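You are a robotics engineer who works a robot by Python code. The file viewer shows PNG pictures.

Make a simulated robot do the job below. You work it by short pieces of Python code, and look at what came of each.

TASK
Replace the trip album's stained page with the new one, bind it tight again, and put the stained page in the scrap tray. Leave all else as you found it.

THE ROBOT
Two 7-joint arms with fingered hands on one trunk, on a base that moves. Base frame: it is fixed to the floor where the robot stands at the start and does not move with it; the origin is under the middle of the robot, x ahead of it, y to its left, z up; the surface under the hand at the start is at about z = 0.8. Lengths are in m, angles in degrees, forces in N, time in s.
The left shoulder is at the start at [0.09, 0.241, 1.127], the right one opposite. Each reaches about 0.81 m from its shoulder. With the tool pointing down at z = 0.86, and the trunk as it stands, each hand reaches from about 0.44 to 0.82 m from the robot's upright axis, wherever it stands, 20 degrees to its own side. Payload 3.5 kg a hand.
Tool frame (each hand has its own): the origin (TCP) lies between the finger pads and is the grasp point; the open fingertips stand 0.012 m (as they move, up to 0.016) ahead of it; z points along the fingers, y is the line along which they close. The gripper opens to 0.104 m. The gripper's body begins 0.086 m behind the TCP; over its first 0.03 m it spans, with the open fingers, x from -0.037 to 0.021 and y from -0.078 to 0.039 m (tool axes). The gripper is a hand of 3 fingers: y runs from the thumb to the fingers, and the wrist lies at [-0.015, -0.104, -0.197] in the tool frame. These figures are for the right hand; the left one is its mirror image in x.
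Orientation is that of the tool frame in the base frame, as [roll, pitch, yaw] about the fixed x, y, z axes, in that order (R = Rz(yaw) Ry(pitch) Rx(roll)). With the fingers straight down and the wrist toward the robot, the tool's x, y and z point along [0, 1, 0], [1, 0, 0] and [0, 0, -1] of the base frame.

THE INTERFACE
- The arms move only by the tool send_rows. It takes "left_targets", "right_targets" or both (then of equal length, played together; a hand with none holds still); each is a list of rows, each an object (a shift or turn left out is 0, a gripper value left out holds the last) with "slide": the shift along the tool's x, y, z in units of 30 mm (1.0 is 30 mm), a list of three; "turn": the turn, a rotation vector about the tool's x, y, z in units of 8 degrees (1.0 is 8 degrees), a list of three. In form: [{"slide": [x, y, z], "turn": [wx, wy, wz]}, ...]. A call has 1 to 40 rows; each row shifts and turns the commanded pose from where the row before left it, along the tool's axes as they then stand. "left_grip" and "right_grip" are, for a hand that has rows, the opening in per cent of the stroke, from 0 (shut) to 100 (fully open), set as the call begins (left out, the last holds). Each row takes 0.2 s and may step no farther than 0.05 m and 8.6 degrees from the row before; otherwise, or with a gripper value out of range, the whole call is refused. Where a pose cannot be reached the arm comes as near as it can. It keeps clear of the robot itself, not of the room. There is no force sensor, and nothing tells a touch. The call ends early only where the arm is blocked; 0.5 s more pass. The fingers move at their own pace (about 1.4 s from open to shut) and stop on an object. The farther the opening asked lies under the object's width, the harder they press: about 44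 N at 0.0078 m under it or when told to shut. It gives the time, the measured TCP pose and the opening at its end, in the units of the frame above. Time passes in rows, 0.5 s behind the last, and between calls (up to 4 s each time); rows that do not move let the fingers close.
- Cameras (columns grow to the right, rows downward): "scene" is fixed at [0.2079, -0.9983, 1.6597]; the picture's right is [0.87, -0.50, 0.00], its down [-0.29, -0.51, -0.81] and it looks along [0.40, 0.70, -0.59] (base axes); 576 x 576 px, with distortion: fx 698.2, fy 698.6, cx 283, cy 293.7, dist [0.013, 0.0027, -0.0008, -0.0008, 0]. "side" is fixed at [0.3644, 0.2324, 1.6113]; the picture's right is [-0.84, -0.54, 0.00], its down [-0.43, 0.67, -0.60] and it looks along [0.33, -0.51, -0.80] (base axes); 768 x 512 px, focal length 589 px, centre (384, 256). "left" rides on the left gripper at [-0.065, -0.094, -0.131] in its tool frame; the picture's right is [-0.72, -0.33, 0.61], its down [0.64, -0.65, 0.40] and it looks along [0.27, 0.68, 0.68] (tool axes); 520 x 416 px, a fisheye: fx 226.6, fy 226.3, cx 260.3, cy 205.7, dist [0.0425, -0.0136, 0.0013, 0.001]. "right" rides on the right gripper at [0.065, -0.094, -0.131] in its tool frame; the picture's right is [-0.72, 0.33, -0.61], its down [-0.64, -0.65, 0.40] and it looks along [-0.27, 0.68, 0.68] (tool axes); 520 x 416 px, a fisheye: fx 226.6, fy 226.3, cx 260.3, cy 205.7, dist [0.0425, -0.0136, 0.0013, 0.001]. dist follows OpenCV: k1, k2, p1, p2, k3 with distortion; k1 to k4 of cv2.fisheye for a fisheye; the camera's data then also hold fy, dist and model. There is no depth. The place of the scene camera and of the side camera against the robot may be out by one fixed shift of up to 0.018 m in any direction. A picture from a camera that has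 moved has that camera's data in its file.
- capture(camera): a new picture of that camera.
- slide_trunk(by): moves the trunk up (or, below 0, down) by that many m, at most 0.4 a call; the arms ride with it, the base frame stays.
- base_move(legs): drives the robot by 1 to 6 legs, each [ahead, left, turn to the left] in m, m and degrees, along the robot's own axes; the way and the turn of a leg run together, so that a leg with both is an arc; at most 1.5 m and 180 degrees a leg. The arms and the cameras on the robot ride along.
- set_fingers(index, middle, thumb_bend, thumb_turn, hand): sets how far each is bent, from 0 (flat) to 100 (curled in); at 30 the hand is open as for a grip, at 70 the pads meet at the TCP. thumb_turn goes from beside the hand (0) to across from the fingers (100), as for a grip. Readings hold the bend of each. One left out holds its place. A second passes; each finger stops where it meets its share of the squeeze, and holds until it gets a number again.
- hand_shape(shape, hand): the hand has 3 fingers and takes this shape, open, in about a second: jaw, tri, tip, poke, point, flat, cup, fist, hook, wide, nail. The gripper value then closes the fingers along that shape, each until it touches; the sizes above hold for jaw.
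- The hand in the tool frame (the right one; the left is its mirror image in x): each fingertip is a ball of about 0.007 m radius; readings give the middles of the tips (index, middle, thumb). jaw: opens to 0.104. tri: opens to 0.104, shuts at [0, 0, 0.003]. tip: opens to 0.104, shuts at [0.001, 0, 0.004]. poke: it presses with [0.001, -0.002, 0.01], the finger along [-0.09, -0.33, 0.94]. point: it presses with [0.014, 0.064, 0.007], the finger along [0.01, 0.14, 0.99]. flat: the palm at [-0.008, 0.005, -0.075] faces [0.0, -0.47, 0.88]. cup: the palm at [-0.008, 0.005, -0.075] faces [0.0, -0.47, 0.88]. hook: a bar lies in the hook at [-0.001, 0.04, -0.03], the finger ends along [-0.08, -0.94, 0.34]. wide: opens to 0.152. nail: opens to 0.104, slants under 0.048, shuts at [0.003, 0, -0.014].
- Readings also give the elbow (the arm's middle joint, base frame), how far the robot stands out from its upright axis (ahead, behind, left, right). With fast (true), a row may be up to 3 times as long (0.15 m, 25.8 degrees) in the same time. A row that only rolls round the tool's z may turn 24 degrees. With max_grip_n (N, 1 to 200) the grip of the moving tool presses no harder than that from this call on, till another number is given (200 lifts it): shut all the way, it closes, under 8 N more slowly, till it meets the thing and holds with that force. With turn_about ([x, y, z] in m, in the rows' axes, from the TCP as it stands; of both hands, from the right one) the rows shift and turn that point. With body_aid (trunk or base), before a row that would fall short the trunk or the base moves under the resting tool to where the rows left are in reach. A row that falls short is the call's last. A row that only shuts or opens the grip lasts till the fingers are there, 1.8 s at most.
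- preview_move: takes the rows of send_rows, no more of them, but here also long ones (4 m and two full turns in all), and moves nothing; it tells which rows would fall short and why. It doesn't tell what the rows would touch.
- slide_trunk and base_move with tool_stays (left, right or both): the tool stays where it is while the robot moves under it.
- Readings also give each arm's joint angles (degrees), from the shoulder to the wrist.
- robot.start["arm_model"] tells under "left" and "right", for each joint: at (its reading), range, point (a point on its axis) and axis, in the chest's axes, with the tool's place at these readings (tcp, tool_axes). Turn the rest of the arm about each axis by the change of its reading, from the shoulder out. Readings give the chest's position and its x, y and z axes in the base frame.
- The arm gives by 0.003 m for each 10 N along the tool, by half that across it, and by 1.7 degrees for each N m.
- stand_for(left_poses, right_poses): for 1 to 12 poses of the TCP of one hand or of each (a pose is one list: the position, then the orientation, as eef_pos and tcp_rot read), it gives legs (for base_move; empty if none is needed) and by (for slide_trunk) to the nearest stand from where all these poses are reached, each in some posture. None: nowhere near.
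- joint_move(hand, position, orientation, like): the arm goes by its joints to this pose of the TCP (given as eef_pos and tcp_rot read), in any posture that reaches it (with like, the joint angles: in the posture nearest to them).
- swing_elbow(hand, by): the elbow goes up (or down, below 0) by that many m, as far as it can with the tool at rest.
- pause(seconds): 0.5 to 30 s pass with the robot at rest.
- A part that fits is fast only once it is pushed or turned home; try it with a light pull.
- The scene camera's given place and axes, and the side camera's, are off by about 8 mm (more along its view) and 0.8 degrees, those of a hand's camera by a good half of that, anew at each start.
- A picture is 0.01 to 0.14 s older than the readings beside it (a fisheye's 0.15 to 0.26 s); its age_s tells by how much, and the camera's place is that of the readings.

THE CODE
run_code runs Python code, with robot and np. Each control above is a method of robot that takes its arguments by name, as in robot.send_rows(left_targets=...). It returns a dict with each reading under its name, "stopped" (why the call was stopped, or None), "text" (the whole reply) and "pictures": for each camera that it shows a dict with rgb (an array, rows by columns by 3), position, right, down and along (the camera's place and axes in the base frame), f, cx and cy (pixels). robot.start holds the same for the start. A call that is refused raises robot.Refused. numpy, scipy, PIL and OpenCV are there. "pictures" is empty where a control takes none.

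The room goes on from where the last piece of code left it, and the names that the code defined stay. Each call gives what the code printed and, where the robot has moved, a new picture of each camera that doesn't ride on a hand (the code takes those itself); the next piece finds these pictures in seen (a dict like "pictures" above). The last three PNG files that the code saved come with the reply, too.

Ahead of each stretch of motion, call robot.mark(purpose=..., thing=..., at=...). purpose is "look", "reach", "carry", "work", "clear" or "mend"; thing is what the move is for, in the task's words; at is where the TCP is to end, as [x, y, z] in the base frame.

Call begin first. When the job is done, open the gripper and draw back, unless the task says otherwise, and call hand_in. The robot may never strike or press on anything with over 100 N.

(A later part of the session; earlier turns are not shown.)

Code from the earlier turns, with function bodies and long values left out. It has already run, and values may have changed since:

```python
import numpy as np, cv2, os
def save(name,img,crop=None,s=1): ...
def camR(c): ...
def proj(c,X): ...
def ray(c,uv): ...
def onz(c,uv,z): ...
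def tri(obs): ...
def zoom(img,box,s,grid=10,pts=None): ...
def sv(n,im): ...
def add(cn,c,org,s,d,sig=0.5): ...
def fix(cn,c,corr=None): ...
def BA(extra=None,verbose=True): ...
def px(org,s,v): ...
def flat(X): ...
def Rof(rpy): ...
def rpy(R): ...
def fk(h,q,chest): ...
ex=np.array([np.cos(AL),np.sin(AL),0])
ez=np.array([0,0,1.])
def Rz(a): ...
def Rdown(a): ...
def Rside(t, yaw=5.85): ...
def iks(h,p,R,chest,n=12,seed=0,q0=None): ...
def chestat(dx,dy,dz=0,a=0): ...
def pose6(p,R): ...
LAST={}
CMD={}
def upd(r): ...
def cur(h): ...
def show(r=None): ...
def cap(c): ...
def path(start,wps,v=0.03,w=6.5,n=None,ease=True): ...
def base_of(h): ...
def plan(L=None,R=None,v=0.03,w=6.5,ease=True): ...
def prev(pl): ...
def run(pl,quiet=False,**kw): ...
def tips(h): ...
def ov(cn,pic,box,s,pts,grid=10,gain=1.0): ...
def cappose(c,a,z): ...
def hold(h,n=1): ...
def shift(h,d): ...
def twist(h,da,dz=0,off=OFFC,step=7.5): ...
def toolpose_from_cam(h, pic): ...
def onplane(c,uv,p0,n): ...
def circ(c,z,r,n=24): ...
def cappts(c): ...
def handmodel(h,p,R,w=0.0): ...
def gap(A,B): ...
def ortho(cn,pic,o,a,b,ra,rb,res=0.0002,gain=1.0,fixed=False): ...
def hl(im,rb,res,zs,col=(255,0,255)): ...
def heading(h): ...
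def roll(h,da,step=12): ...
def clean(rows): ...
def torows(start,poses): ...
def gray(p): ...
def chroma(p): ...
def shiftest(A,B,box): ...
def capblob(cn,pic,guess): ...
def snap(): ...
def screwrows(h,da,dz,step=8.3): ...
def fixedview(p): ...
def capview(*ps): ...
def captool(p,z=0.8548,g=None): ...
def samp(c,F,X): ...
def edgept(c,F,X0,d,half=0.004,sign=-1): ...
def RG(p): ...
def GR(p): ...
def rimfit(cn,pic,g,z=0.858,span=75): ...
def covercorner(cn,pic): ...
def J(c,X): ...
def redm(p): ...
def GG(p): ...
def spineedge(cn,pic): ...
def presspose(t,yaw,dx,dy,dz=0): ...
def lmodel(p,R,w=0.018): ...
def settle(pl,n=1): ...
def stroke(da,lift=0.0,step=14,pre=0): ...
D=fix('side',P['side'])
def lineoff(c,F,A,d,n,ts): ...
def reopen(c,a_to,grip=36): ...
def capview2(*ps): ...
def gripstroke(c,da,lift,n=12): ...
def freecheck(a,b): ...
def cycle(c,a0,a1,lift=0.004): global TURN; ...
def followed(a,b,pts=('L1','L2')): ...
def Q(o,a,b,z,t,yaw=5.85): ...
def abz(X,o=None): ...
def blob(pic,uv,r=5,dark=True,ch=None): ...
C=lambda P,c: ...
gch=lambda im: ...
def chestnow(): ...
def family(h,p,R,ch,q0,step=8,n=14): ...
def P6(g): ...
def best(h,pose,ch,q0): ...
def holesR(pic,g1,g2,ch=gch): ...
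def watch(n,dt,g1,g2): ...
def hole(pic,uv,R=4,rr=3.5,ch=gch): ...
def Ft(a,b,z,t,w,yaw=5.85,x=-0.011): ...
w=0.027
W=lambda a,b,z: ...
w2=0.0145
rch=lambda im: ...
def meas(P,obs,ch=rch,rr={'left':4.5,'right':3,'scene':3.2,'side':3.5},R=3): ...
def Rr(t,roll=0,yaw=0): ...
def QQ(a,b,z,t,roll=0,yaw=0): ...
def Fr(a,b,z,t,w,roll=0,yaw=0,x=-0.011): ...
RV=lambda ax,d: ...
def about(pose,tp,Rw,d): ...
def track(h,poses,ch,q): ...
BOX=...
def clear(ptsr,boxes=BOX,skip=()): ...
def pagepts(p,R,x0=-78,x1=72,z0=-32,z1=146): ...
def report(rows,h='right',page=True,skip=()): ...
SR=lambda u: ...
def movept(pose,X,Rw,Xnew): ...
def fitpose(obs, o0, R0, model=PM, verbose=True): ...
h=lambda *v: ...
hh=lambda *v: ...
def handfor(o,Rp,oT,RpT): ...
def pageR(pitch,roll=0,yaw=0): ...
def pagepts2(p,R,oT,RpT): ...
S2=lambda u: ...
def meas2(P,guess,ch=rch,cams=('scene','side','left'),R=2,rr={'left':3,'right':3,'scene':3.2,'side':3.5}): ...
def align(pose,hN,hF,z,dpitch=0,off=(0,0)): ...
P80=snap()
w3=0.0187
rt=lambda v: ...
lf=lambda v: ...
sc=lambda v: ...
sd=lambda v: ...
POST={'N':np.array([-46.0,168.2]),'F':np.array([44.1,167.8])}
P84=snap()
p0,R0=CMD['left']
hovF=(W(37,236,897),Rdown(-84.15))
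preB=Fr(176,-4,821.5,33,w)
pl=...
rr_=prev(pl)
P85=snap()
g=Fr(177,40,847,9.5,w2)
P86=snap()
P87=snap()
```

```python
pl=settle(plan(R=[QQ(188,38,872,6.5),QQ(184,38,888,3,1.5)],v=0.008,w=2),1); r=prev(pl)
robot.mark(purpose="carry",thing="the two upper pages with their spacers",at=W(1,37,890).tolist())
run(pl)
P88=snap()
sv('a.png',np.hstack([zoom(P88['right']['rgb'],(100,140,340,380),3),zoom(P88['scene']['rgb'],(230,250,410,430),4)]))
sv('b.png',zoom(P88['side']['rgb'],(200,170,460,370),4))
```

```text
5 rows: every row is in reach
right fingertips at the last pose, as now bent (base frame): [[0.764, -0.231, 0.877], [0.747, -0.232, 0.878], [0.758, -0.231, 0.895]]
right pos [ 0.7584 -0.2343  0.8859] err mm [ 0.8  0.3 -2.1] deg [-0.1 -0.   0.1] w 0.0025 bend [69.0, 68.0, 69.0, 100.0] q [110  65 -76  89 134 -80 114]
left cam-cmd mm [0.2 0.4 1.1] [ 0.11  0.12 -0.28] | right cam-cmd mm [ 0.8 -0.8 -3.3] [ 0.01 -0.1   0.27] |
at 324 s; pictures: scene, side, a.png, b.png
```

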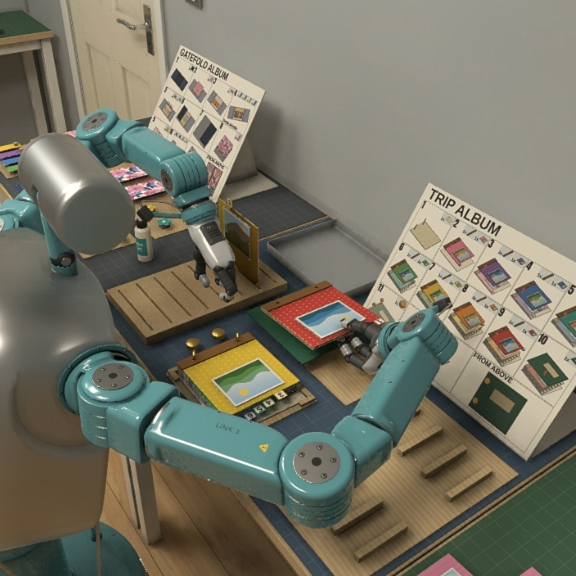

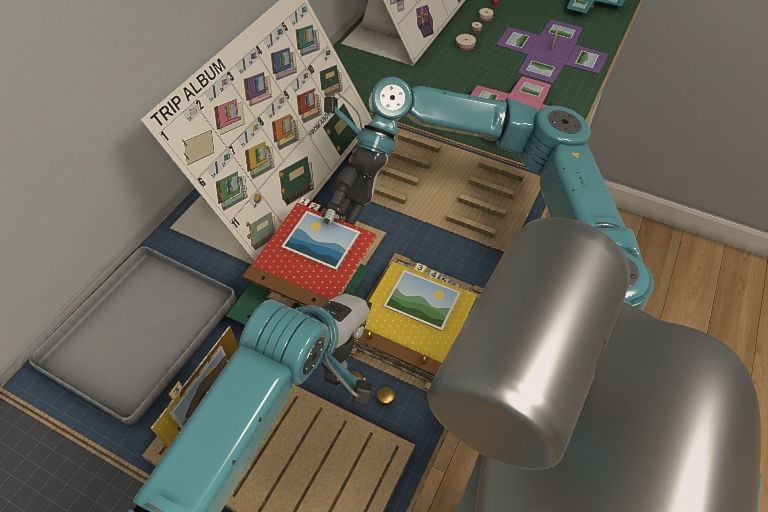

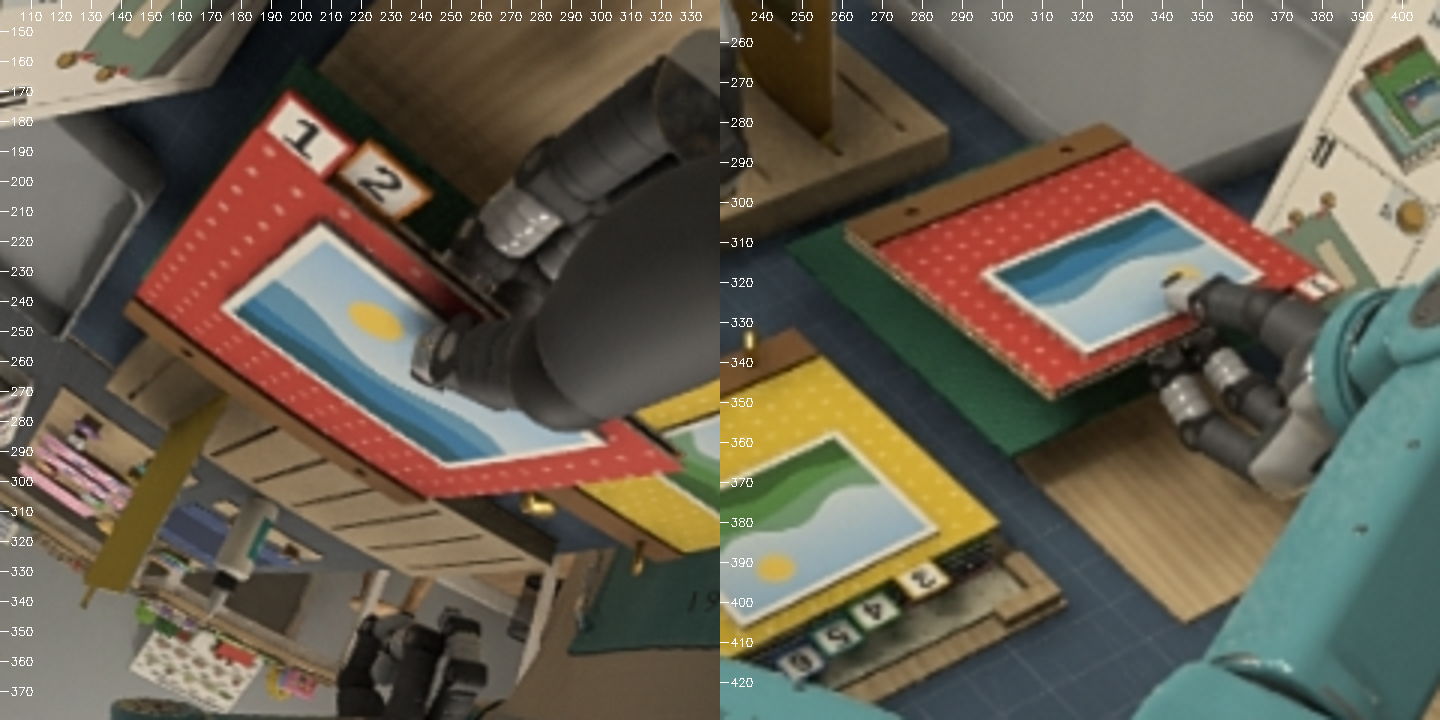

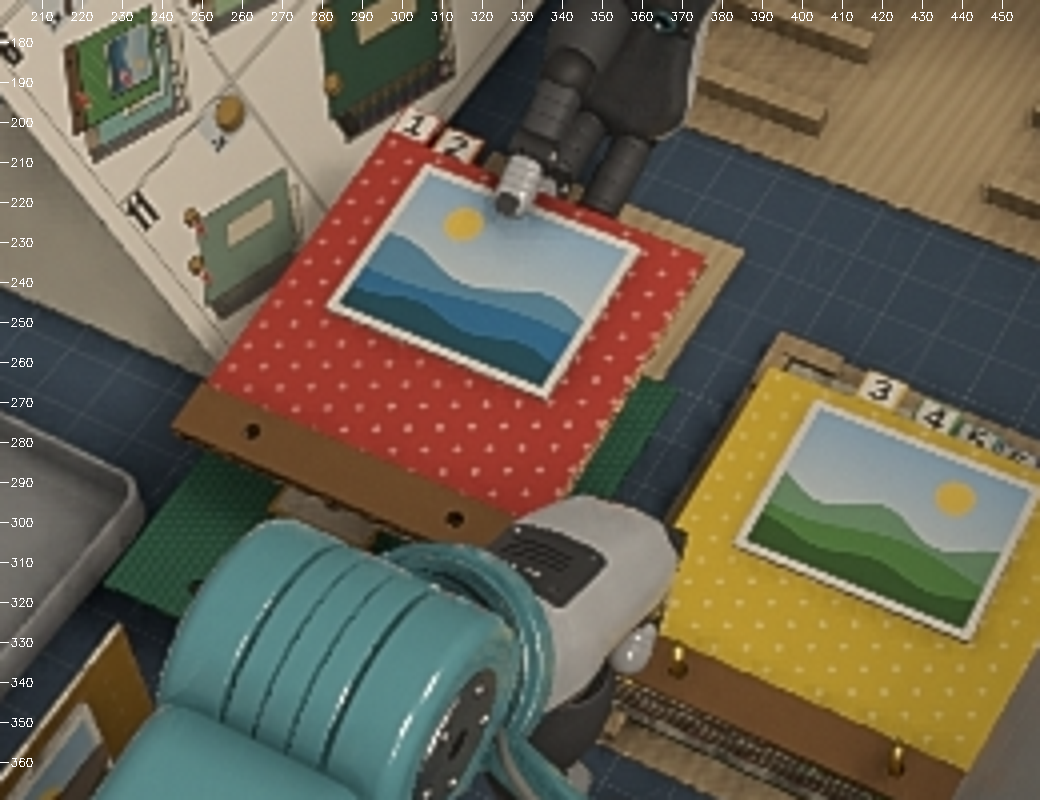

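```python
hN=meas(P88,[('scene',(277,302)),('side',(313,299)),('right',(220,296))])
hF=meas(P88,[('scene',(316,286)),('side',(262,277)),('right',(162,257))])
print(np.linalg.norm(hN-hF))
print(abz(CMD['right'][0]))
for k in 'NF':
    for c in ('left','side','scene'):
        print(k,c,proj(C(P88,c),np.array([W(*POST[k],833),W(*POST[k],855)])).round(1).tolist())
sv('a.png',np.hstack([ov('left',P88['left'],(250,130,370,240),7,[W(*POST[k],z) for k in 'NF' for z in (833,855)]),ov('side',P88['side'],(350,290,460,400),7,[W(*POST[k],z) for k in 'NF' for z in (833,855)])]))
```

```text
[[134.1 171.8 878.9]] [[-0.2, -0.1], [0.9, -0.2], [-1.0, -0.5]] [[277.3, 302.6], [313.4, 299.2], [219.5, 296.9]]
[[223.6 171.5 875.9]] [[-0.5, 1.0], [1.7, 0.2], [-3.7, -0.1]] [[316.2, 287.2], [262.8, 277.4], [165.9, 255.4]]
0.08951012305533025
[[184.  38. 888.]]
N left [[340.4, 164.3], [332.9, 153.0]]
N side [[423.4, 361.3], [424.3, 354.2]]
N scene [[194.3, 358.4], [193.4, 349.0]]
F left [[277.4, 210.5], [266.4, 203.0]]
F side [[369.4, 336.5], [369.2, 329.2]]
F scene [[237.7, 340.2], [237.3, 330.9]]
at 324 s; pictures: a.png
```

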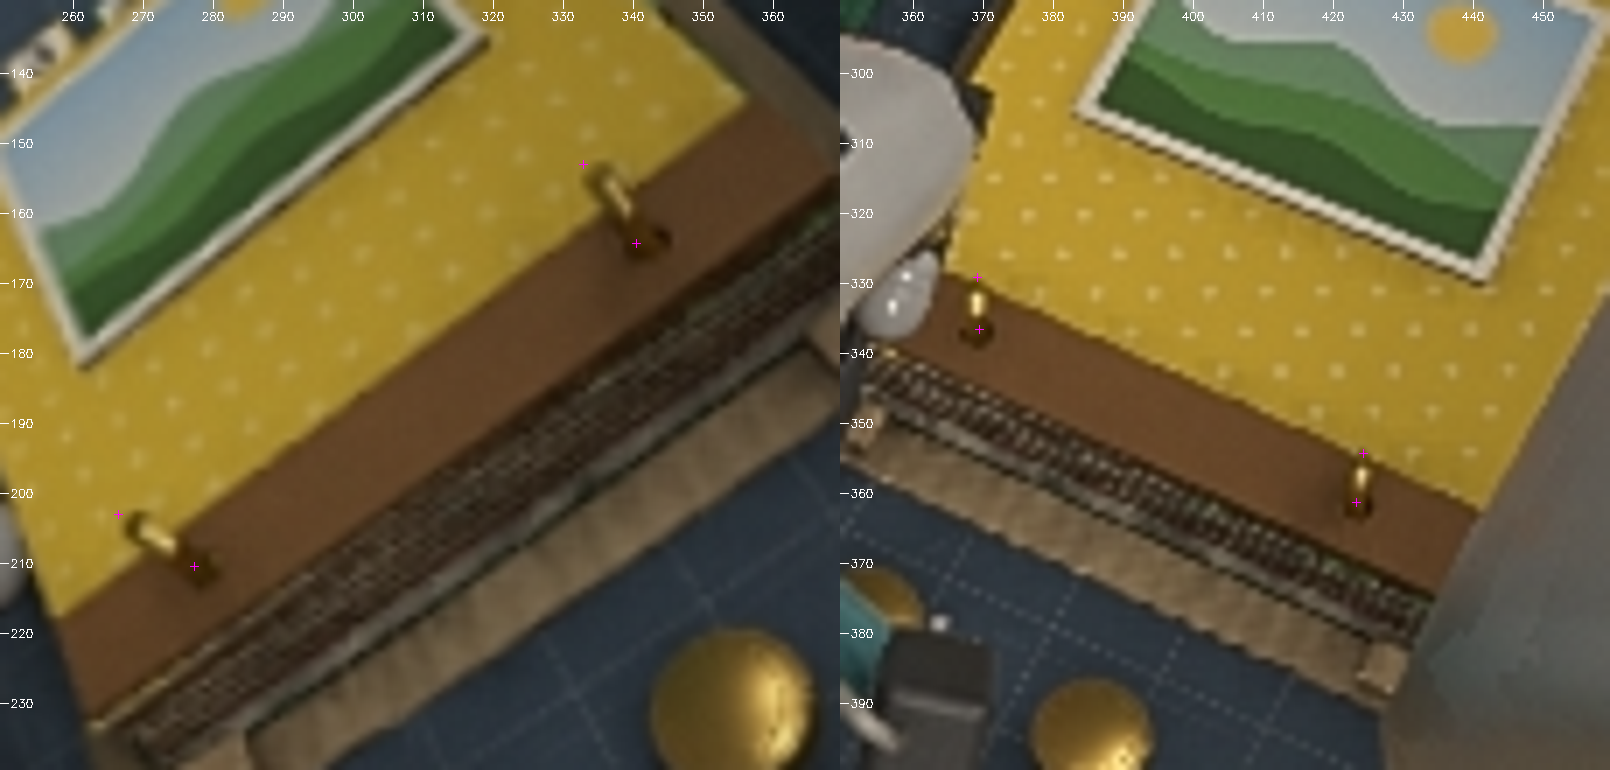

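```python
print(BOX)
print(w,w2,w3)
T1=align(CMD['right'],hN,hF,870,dpitch=0)
print(abz(T1[0]), rpy(T1[1]) )
T1b=align(CMD['right'],hN,hF,870,dpitch=2); print(abz(T1b[0]))
print(LAST['right_fingertips'])
```

```text
{'album': (-88, 88, -15, 195, 858), 'rails': (105, 266, 0, 237, 843), 'caps': (-40, 55, 215, 250, 815), 'block': (-87, 235, 282, 463, 822), 'newpage': (165, 176, 295, 451, 980), 'tray': (278, 480, 180, 435, 827), 'lefthand': (-92, 64, 425, 455, 828)}
0.027 0.0145 0.0187
turn [-0.01 -1.92 -0.06] shift [-179.7   -3.7   -7.4]
[[  3.7  34.3 880.8]] [-93.0075  -0.4165   5.7885]
turn [-2.01 -1.91 -0.03] shift [-179.7   -3.7   -7.4]
[[  3.7  34.8 885.4]]
[[0.006, 0.008, 0.0035], [-0.0113, 0.0096, 0.0042], [0.0001, -0.0106, 0.0032]]
at 324 s; pictures: none, as the robot has not moved
```

```python
T1=align(CMD['right'],hN,hF,869.5,dpitch=1)
mid1=(T1[0]+0.06*ex+np.array([0,0,0.004]),T1[1])
pl=settle(plan(R=[mid1,T1],v=0.016,w=2),1); r=prev(pl)
if 'every row' in r['text']:
    run(pl)
    P89=snap()
    gN,gF=W(*POST['N'],869.5),W(*POST['F'],869.5)
    sv('a.png',np.hstack([ov('left',P89['left'],(235,115,365,235),7,[gN,gF]),ov('side',P89['side'],(340,280,460,400),7,[gN,gF])]))
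    sv('b.png',np.hstack([ov('scene',P89['scene'],(160,300,300,420),6,[gN,gF]),ov('right',P89['right'],(120,200,280,320),6,[gN,gF])]))
```

```text
turn [-1.01 -1.91 -0.04] shift [-179.7   -3.7   -7.9]
14 rows: every row is in reach
right fingertips at the last pose, as now bent (base frame): [[0.585, -0.253, 0.873], [0.568, -0.255, 0.872], [0.579, -0.253, 0.891]]
right pos [ 0.5785 -0.2569  0.8822] err mm [-0.1 -0.5 -0.4] deg [-0.1  0.   0. ] w 0.0025 bend [69.0, 68.0, 69.0, 100.0] q [104  99 -72 130 139 -70 117]
left cam-cmd mm [0.2 0.4 1.1] [ 0.11  0.13 -0.28] | right cam-cmd mm [-0.3 -2.  -1.6] [-0.17  0.09  0.16] |
at 327 s; pictures: scene, side, a.png, b.png
```

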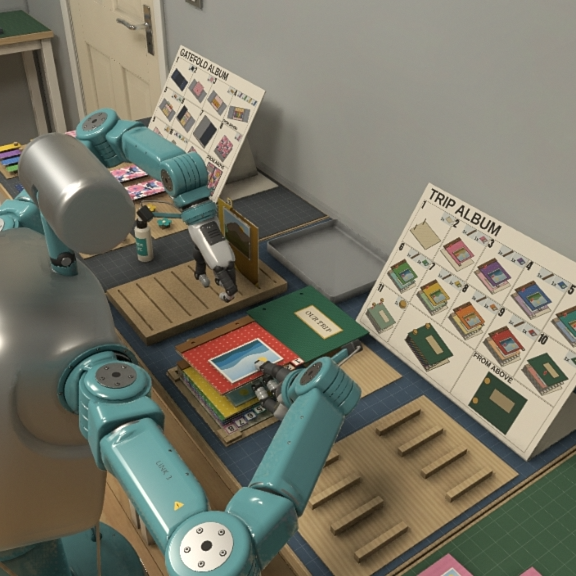

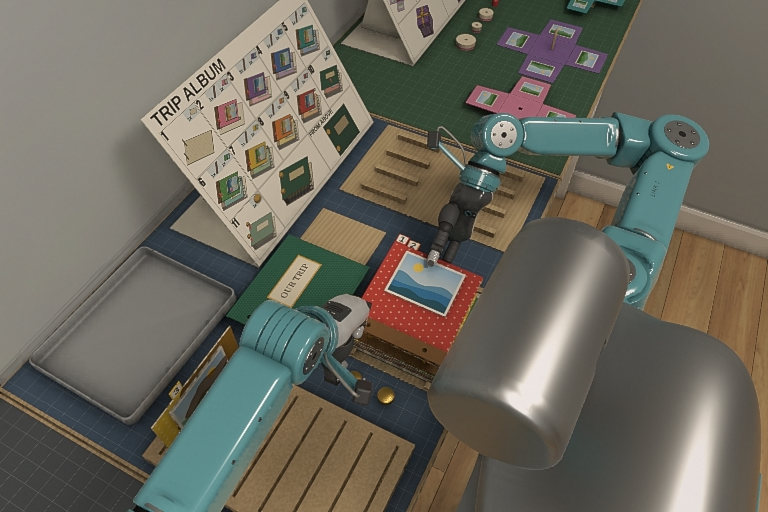

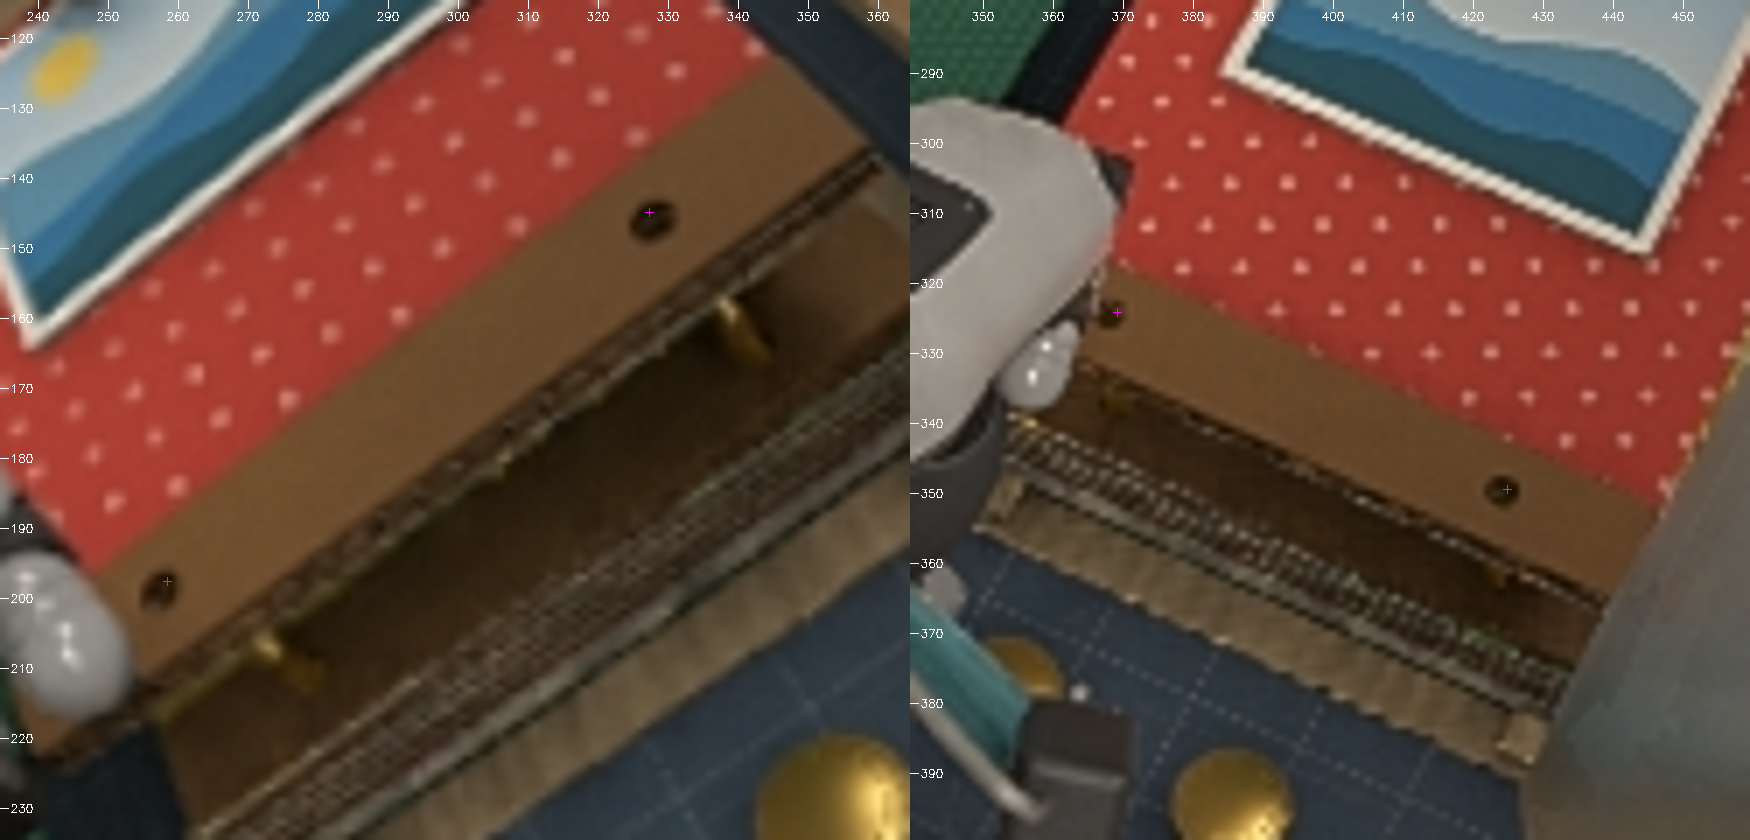

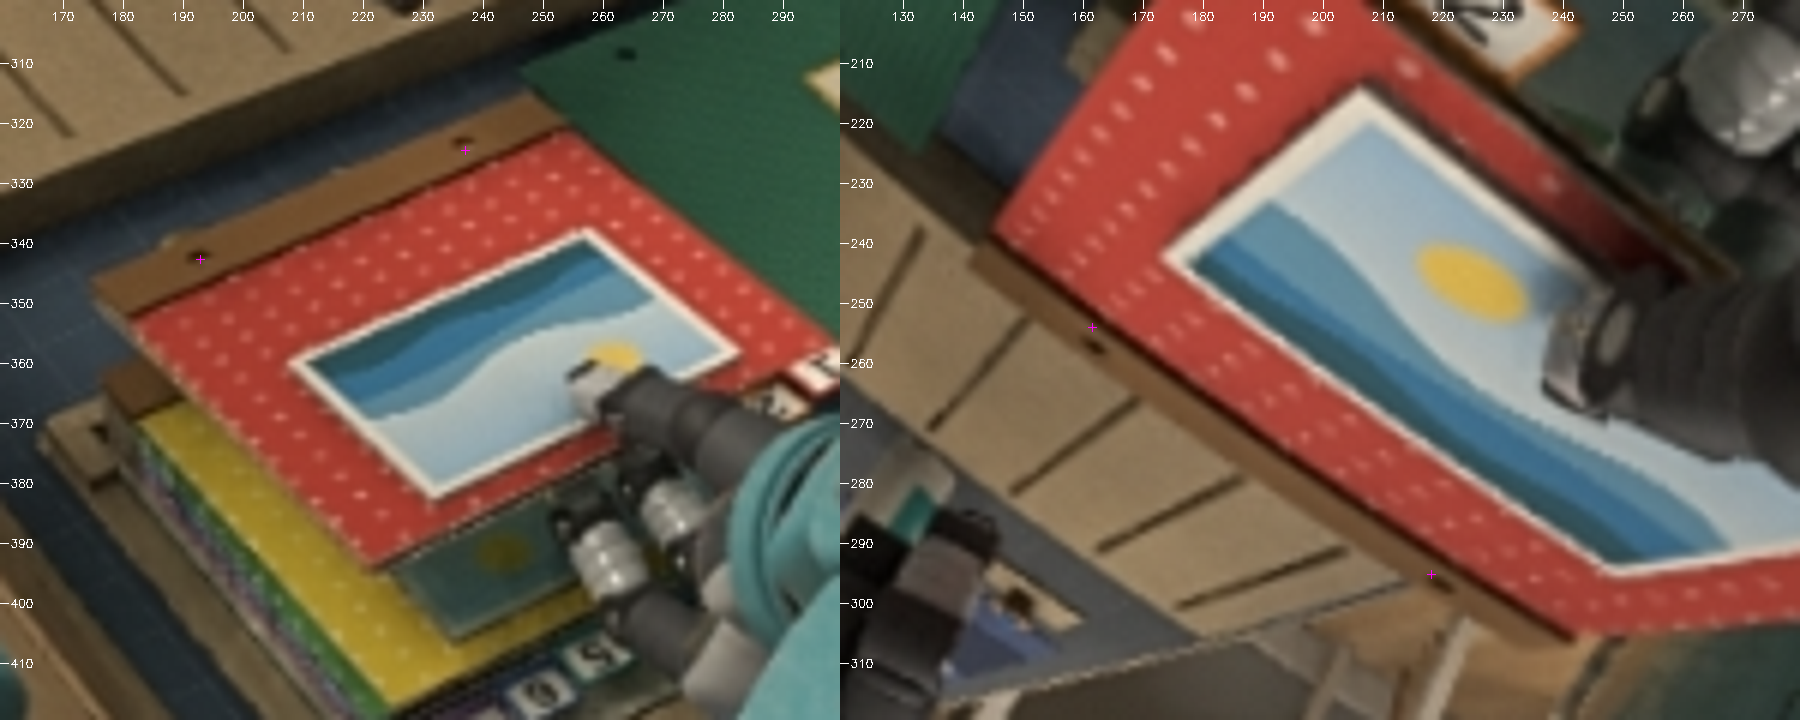

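```python
hN=meas2(P89,gN,rr={'left':4.5,'scene':3.2,'side':3.5}); hF=meas2(P89,gF,rr={'left':4.2,'scene':3.2,'side':2.8})
for cams in (('side','left'),('scene','left'),('scene','side')):
    a_=meas2(P89,gN,cams=cams,rr={'left':4.5,'scene':3.2,'side':3.5}); b_=meas2(P89,gF,cams=cams,rr={'left':4.2,'scene':3.2,'side':2.8})
ims=[]
for k in 'NF':
    row=[]
    for c in ('left','side','scene'):
        u=np.round(proj(C(P88,c),W(*POST[k],843))[0]).astype(int)
        row.append(ov(c,P88[c],(u[0]-14,u[1]-14,u[0]+14,u[1]+14),18,[W(*POST[k],z) for z in (833,845,853)],grid=5,gain=1.4))
    ims.append(np.hstack(row))
sv('a.png',np.vstack(ims))
```

```text
[[-45.6 169.6 869.7]] [[0.2, 0.0], [-0.0, 0.4], [-0.2, -0.4]] [[192.5, 342.1], [424.3, 349.6], [327.7, 146.0]]
[[ 46.5 166.  865.1]] [[0.3, -0.5], [0.4, -0.6], [1.3, 0.6]] [[238.5, 327.1], [367.9, 324.7], [257.5, 198.7]]
[[-45.4 168.4 868.2]] [[0.1, 0.2], [-0.3, 0.0]] [[424.3, 349.6], [327.7, 146.0]]
[[ 44.5 170.5 871.7]] [[0.0, 0.0], [-0.0, 0.0]] [[367.9, 324.7], [257.5, 198.7]]
[[-45.7 169.9 869.4]] [[0.0, -0.0], [0.1, -0.0]] [[192.5, 342.1], [327.7, 146.0]]
[[ 46.2 165.1 865.6]] [[0.5, -0.4], [1.0, -0.3]] [[238.5, 327.1], [257.5, 198.7]]
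[[-45.8 169.3 870.1]] [[0.1, -0.1], [0.1, 0.1]] [[192.5, 342.1], [424.3, 349.6]]
[[ 46.5 166.6 863.8]] [[0.2, -0.1], [0.2, 0.2]] [[238.5, 327.1], [367.9, 324.7]]
at 327 s; pictures: a.png
```

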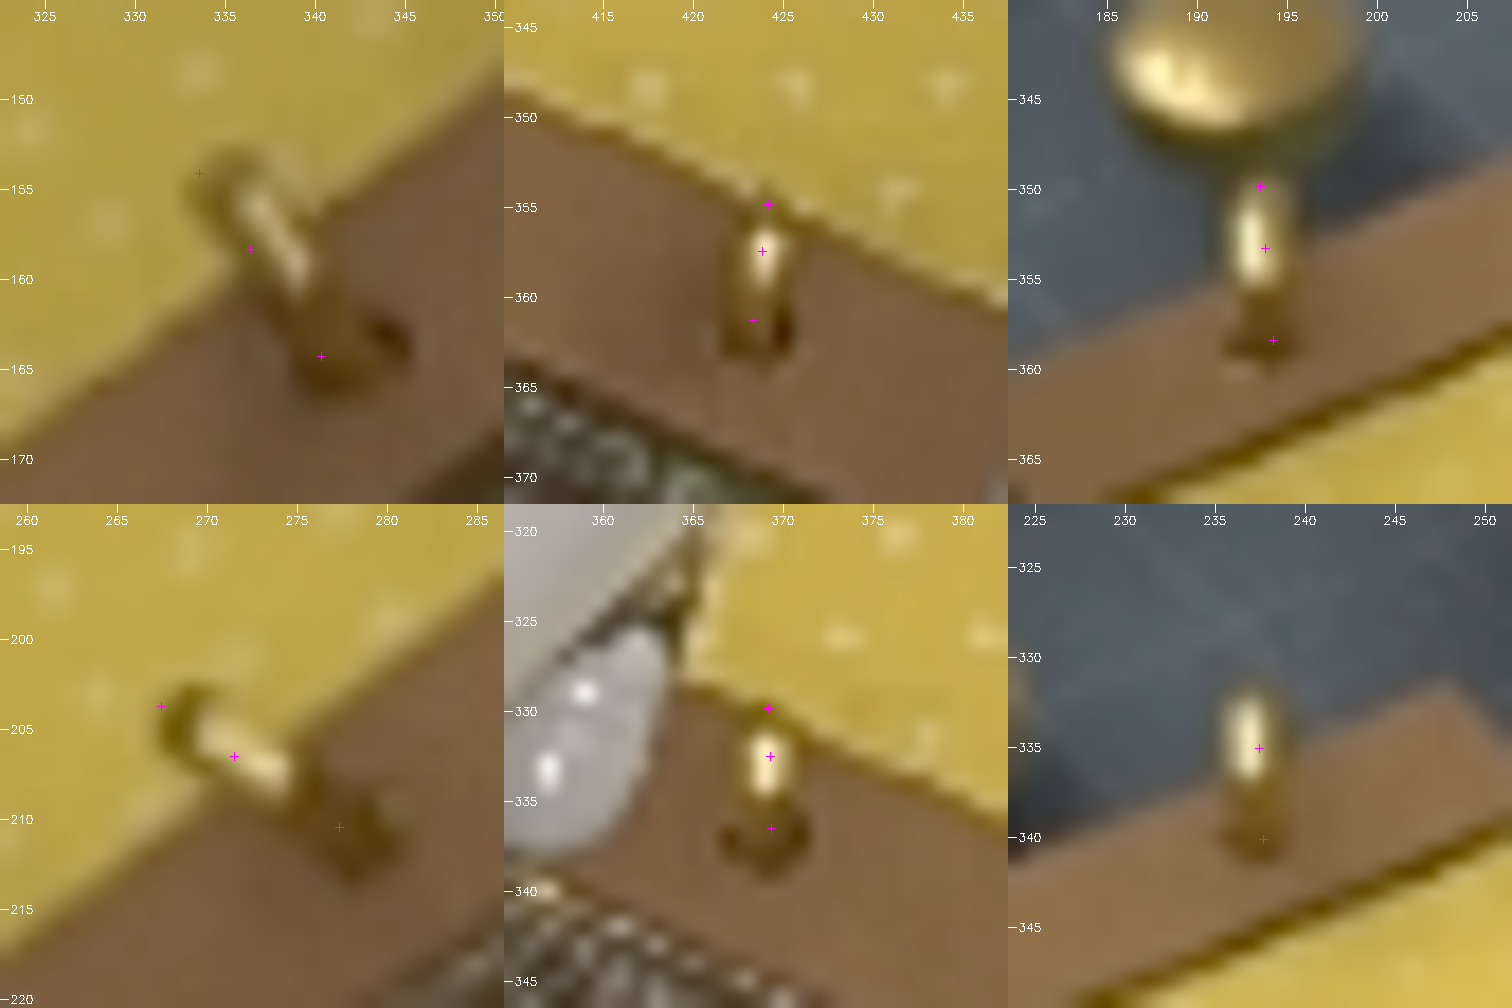

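```python
for uv in (((341.6,163.7),(423.5,361.7),(193.7,358.6)),((278.3,210.7),(369.1,337.0),(237.4,340.3))):
    X,res=tri([(C(P88,c),np.array(u)) for c,u in zip(('left','side','scene'),uv)]); print(abz(X),res)
rr_={'left':4.4,'scene':3.0,'side':3.0}
hN=meas(P89,[('scene',(192.5,342)),('side',(424.3,349.6)),('left',(327.7,146))],rr=rr_,R=1)
hF=meas(P89,[('scene',(236.5,323)),('side',(368,324.7)),('left',(257.5,198.7))],rr=rr_,R=0)
print(np.linalg.norm(hF-hN))
ims=[]
for X in (hN,hF):
    row=[]
    for c in ('left','side','scene'):
        u=np.round(proj(C(P89,c),X)[0]).astype(int)
        row.append(ov(c,P89[c],(u[0]-14,u[1]-14,u[0]+14,u[1]+14),18,[X],grid=5,gain=1.8))
    ims.append(np.hstack(row))
sv('a.png',np.vstack(ims))
```

```text
[[-47.  168.6 833. ]] [[-0.3, 0.3], [0.3, 0.1], [-0.0, -0.1]]
[[ 43.8 168.4 832.4]] [[-0.3, 0.2], [0.3, 0.1], [-0.0, 0.0]]
[[-45.7 169.5 869.7]] [[0.2, 0.0], [-0.0, 0.4], [-0.2, -0.4]] [[192.5, 342.1], [424.4, 349.6], [327.7, 146.0]]
[[ 44.8 170.2 871.3]] [[-0.1, 0.0], [-0.0, -0.1], [-0.0, 0.1]] [[236.7, 323.0], [367.9, 324.7], [257.5, 198.7]]
0.09043440342092701
at 327 s; pictures: a.png
```

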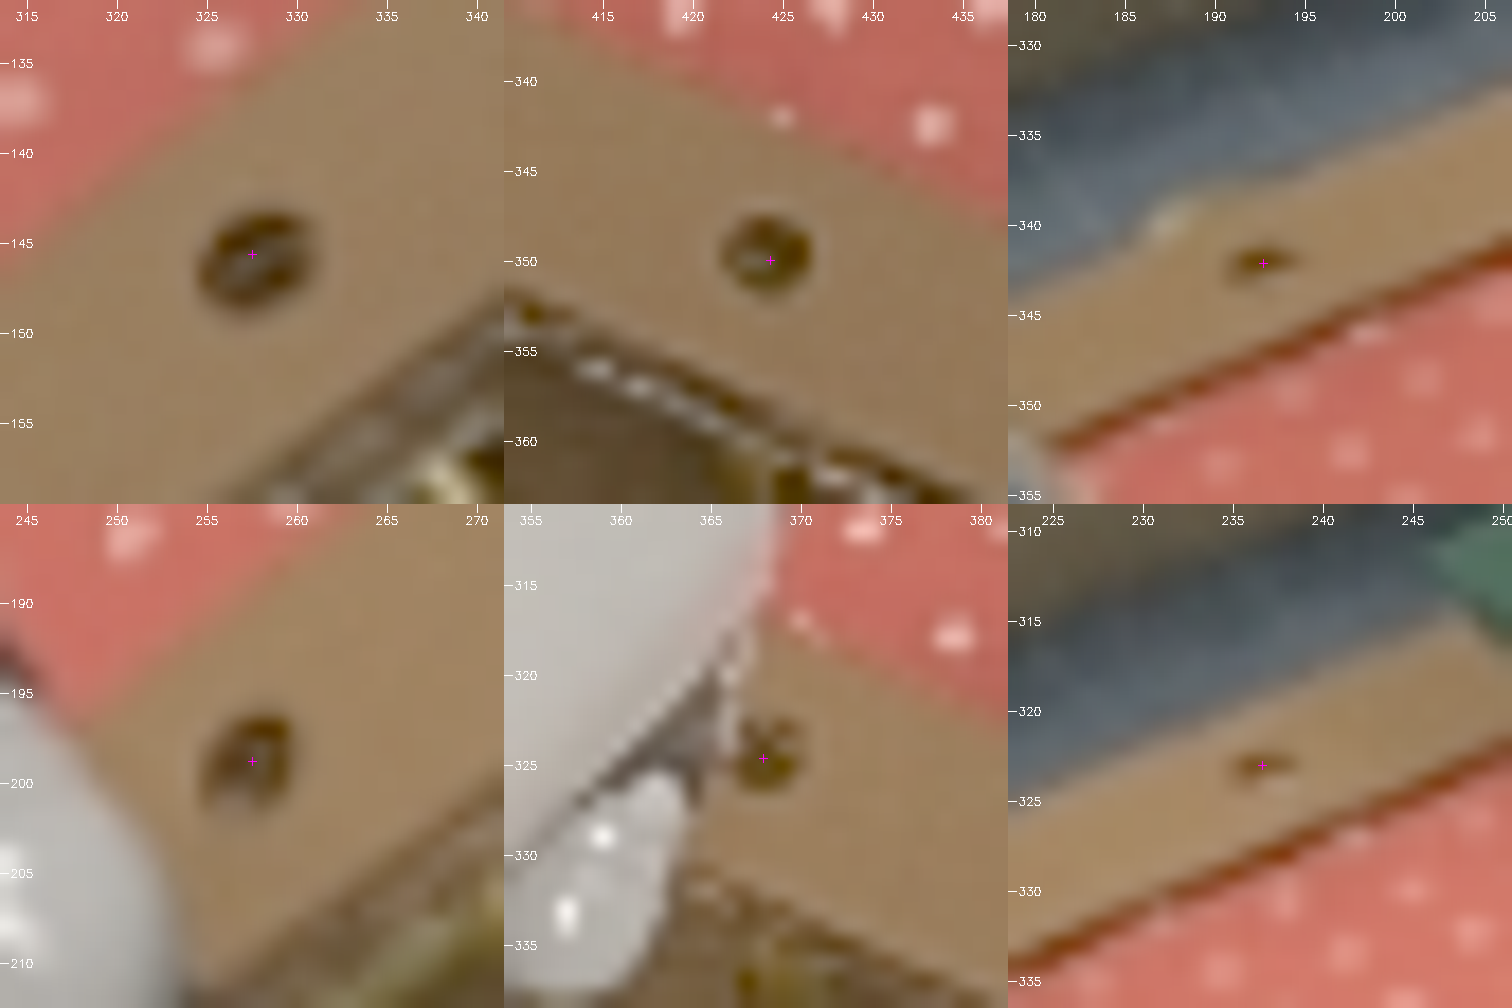

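```python
POST={'N':np.array([-46.6,168.5]),'F':np.array([43.9,168.3])}
Ta=align(CMD['right'],hN,hF,865.5,dpitch=0,off=(0,0.5))
Tb=align(CMD['right'],hN,hF,853,dpitch=1.5,off=(0,0.4))
print(abz(Ta[0]),abz(Tb[0]))
pl=settle(plan(R=[Ta,Tb],v=0.003,w=2),1); r=prev(pl)
if 'every row' in r['text']:
    robot.mark(purpose="carry",thing="the two upper pages with their spacers, onto the posts",at=Tb[0].tolist())
    run(pl)
    P90=snap()
    gN,gF=W(*POST['N'],853),W(*POST['F'],853)
    sv('a.png',np.hstack([ov('left',P90['left'],(235,115,365,235),7,[],gain=1.3),ov('side',P90['side'],(340,280,460,400),7,[],gain=1.3)]))
    sv('b.png',np.hstack([ov('scene',P90['scene'],(160,300,300,420),6,[gN,gF]),ov('right',P90['right'],(120,200,280,320),6,[gN,gF])]))
```

```text
turn [ 0.    1.01 -0.55] shift [-0.9 -1.  -5. ]
turn [-1.5   1.01 -0.56] shift [ -0.9  -1.1 -17.5]
[[  1.7  33.5 877.6]] [[  1.7  33.8 868.6]]
7 rows: every row is in reach
right fingertips at the last pose, as now bent (base frame): [[0.583, -0.254, 0.859], [0.566, -0.256, 0.858], [0.577, -0.254, 0.877]]
right pos [ 0.5789 -0.2577  0.8669] err mm [ 2.2 -0.4 -1.7] deg [ 0.  -0.1  0.1] w 0.0025 bend [69.0, 68.0, 69.0, 100.0] q [103  99 -73 131 137 -70 117]
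left cam-cmd mm [0.2 0.4 1.1] [ 0.12  0.12 -0.29] | right cam-cmd mm [ 1.6 -2.1 -2.5] [-0.02  0.01  0.27] |
at 329 s; pictures: scene, side, a.png, b.png
```

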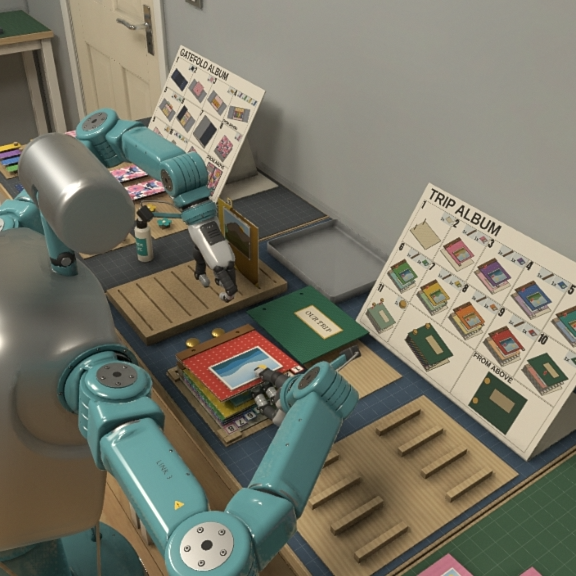

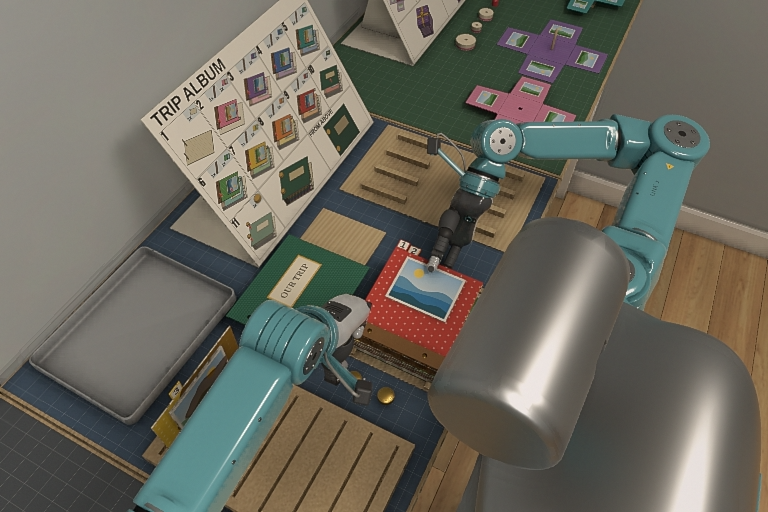

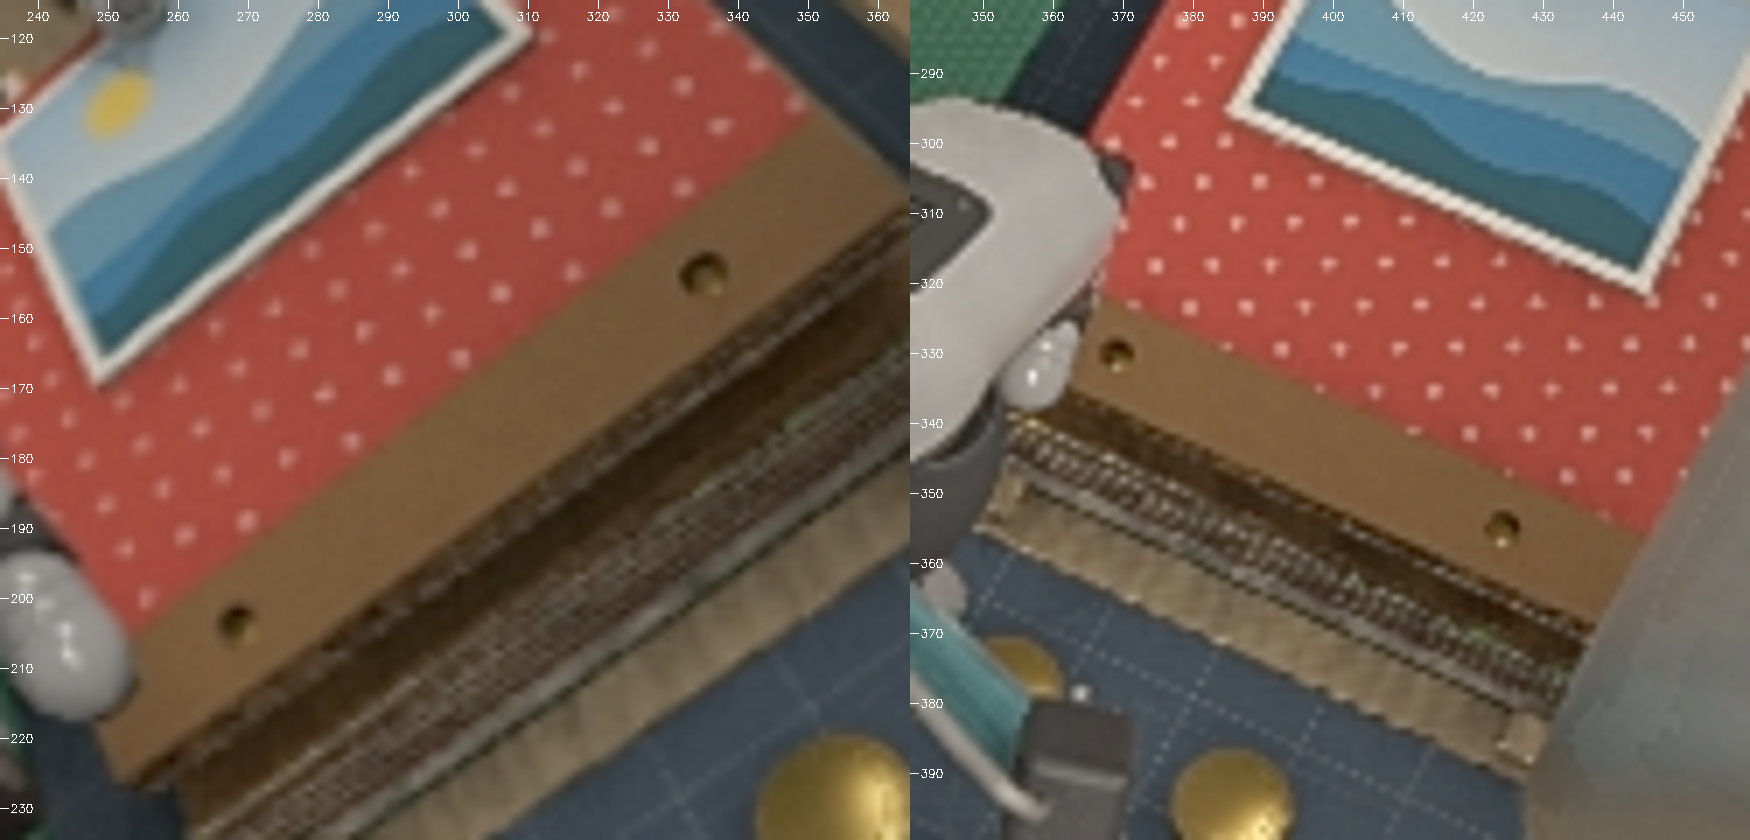

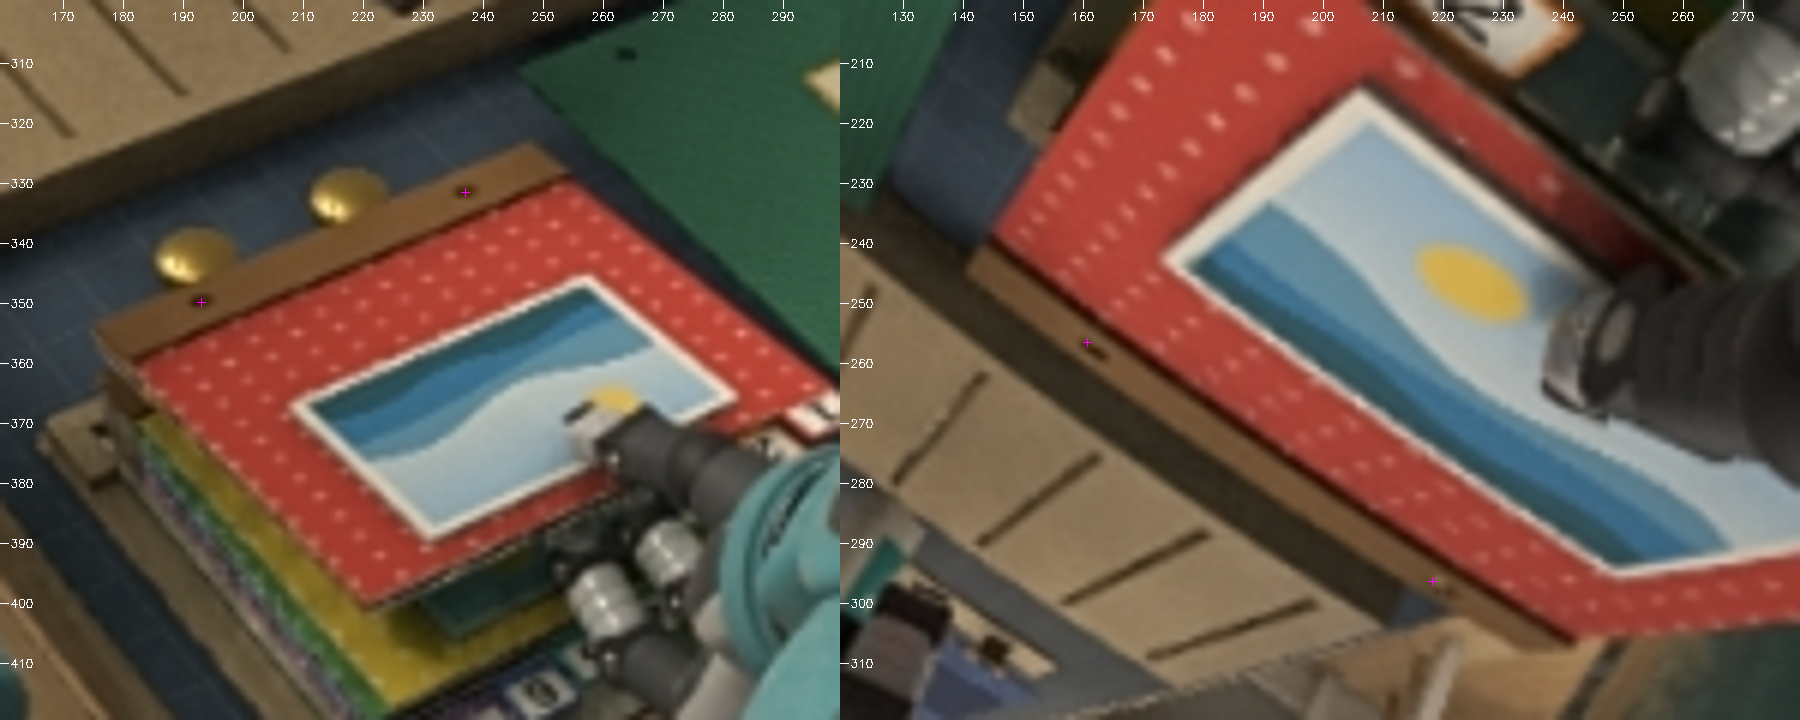

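```python
Hm=W(-1.35,168.6,853)
Tc=movept(CMD['right'],Hm,RV(ex,-4.0),W(-2.0,168.6,842.5)); print(abz(Tc[0]),rpy(Tc[1]))
pl=settle(plan(R=[Tc],v=0.003,w=1.2),1); r=prev(pl)
if 'every row' in r['text']:
    run(pl)
    P91=snap()
    sv('a.png',np.hstack([ov('left',P91['left'],(235,115,365,235),7,[],gain=1.3),ov('side',P91['side'],(340,280,460,400),7,[],gain=1.3)]))
    sv('b.png',np.hstack([ov('scene',P91['scene'],(160,310,300,430),6,[]),ov('right',P91['right'],(150,150,330,310),5,[],gain=1.4)[:720]]))
```

```text
[[  1.1  35.2 867.5]] [-99.511    0.5406   5.1956]
5 rows: every row is in reach
right fingertips at the last pose, as now bent (base frame): [[0.582, -0.253, 0.858], [0.565, -0.255, 0.857], [0.576, -0.252, 0.875]]
right pos [ 0.5768 -0.2561  0.8664] err mm [ 0.8 -0.1 -1.1] deg [ 0.  -0.   0.1] w 0.0025 bend [69.0, 68.0, 69.0, 100.0] q [103  98 -70 132 134 -72 122]
left cam-cmd mm [0.2 0.4 1.1] [ 0.12  0.12 -0.29] | right cam-cmd mm [ 0.8 -0.6 -2.4] [-0.01  0.01  0.16] |
at 330 s; pictures: scene, side, a.png, b.png
```

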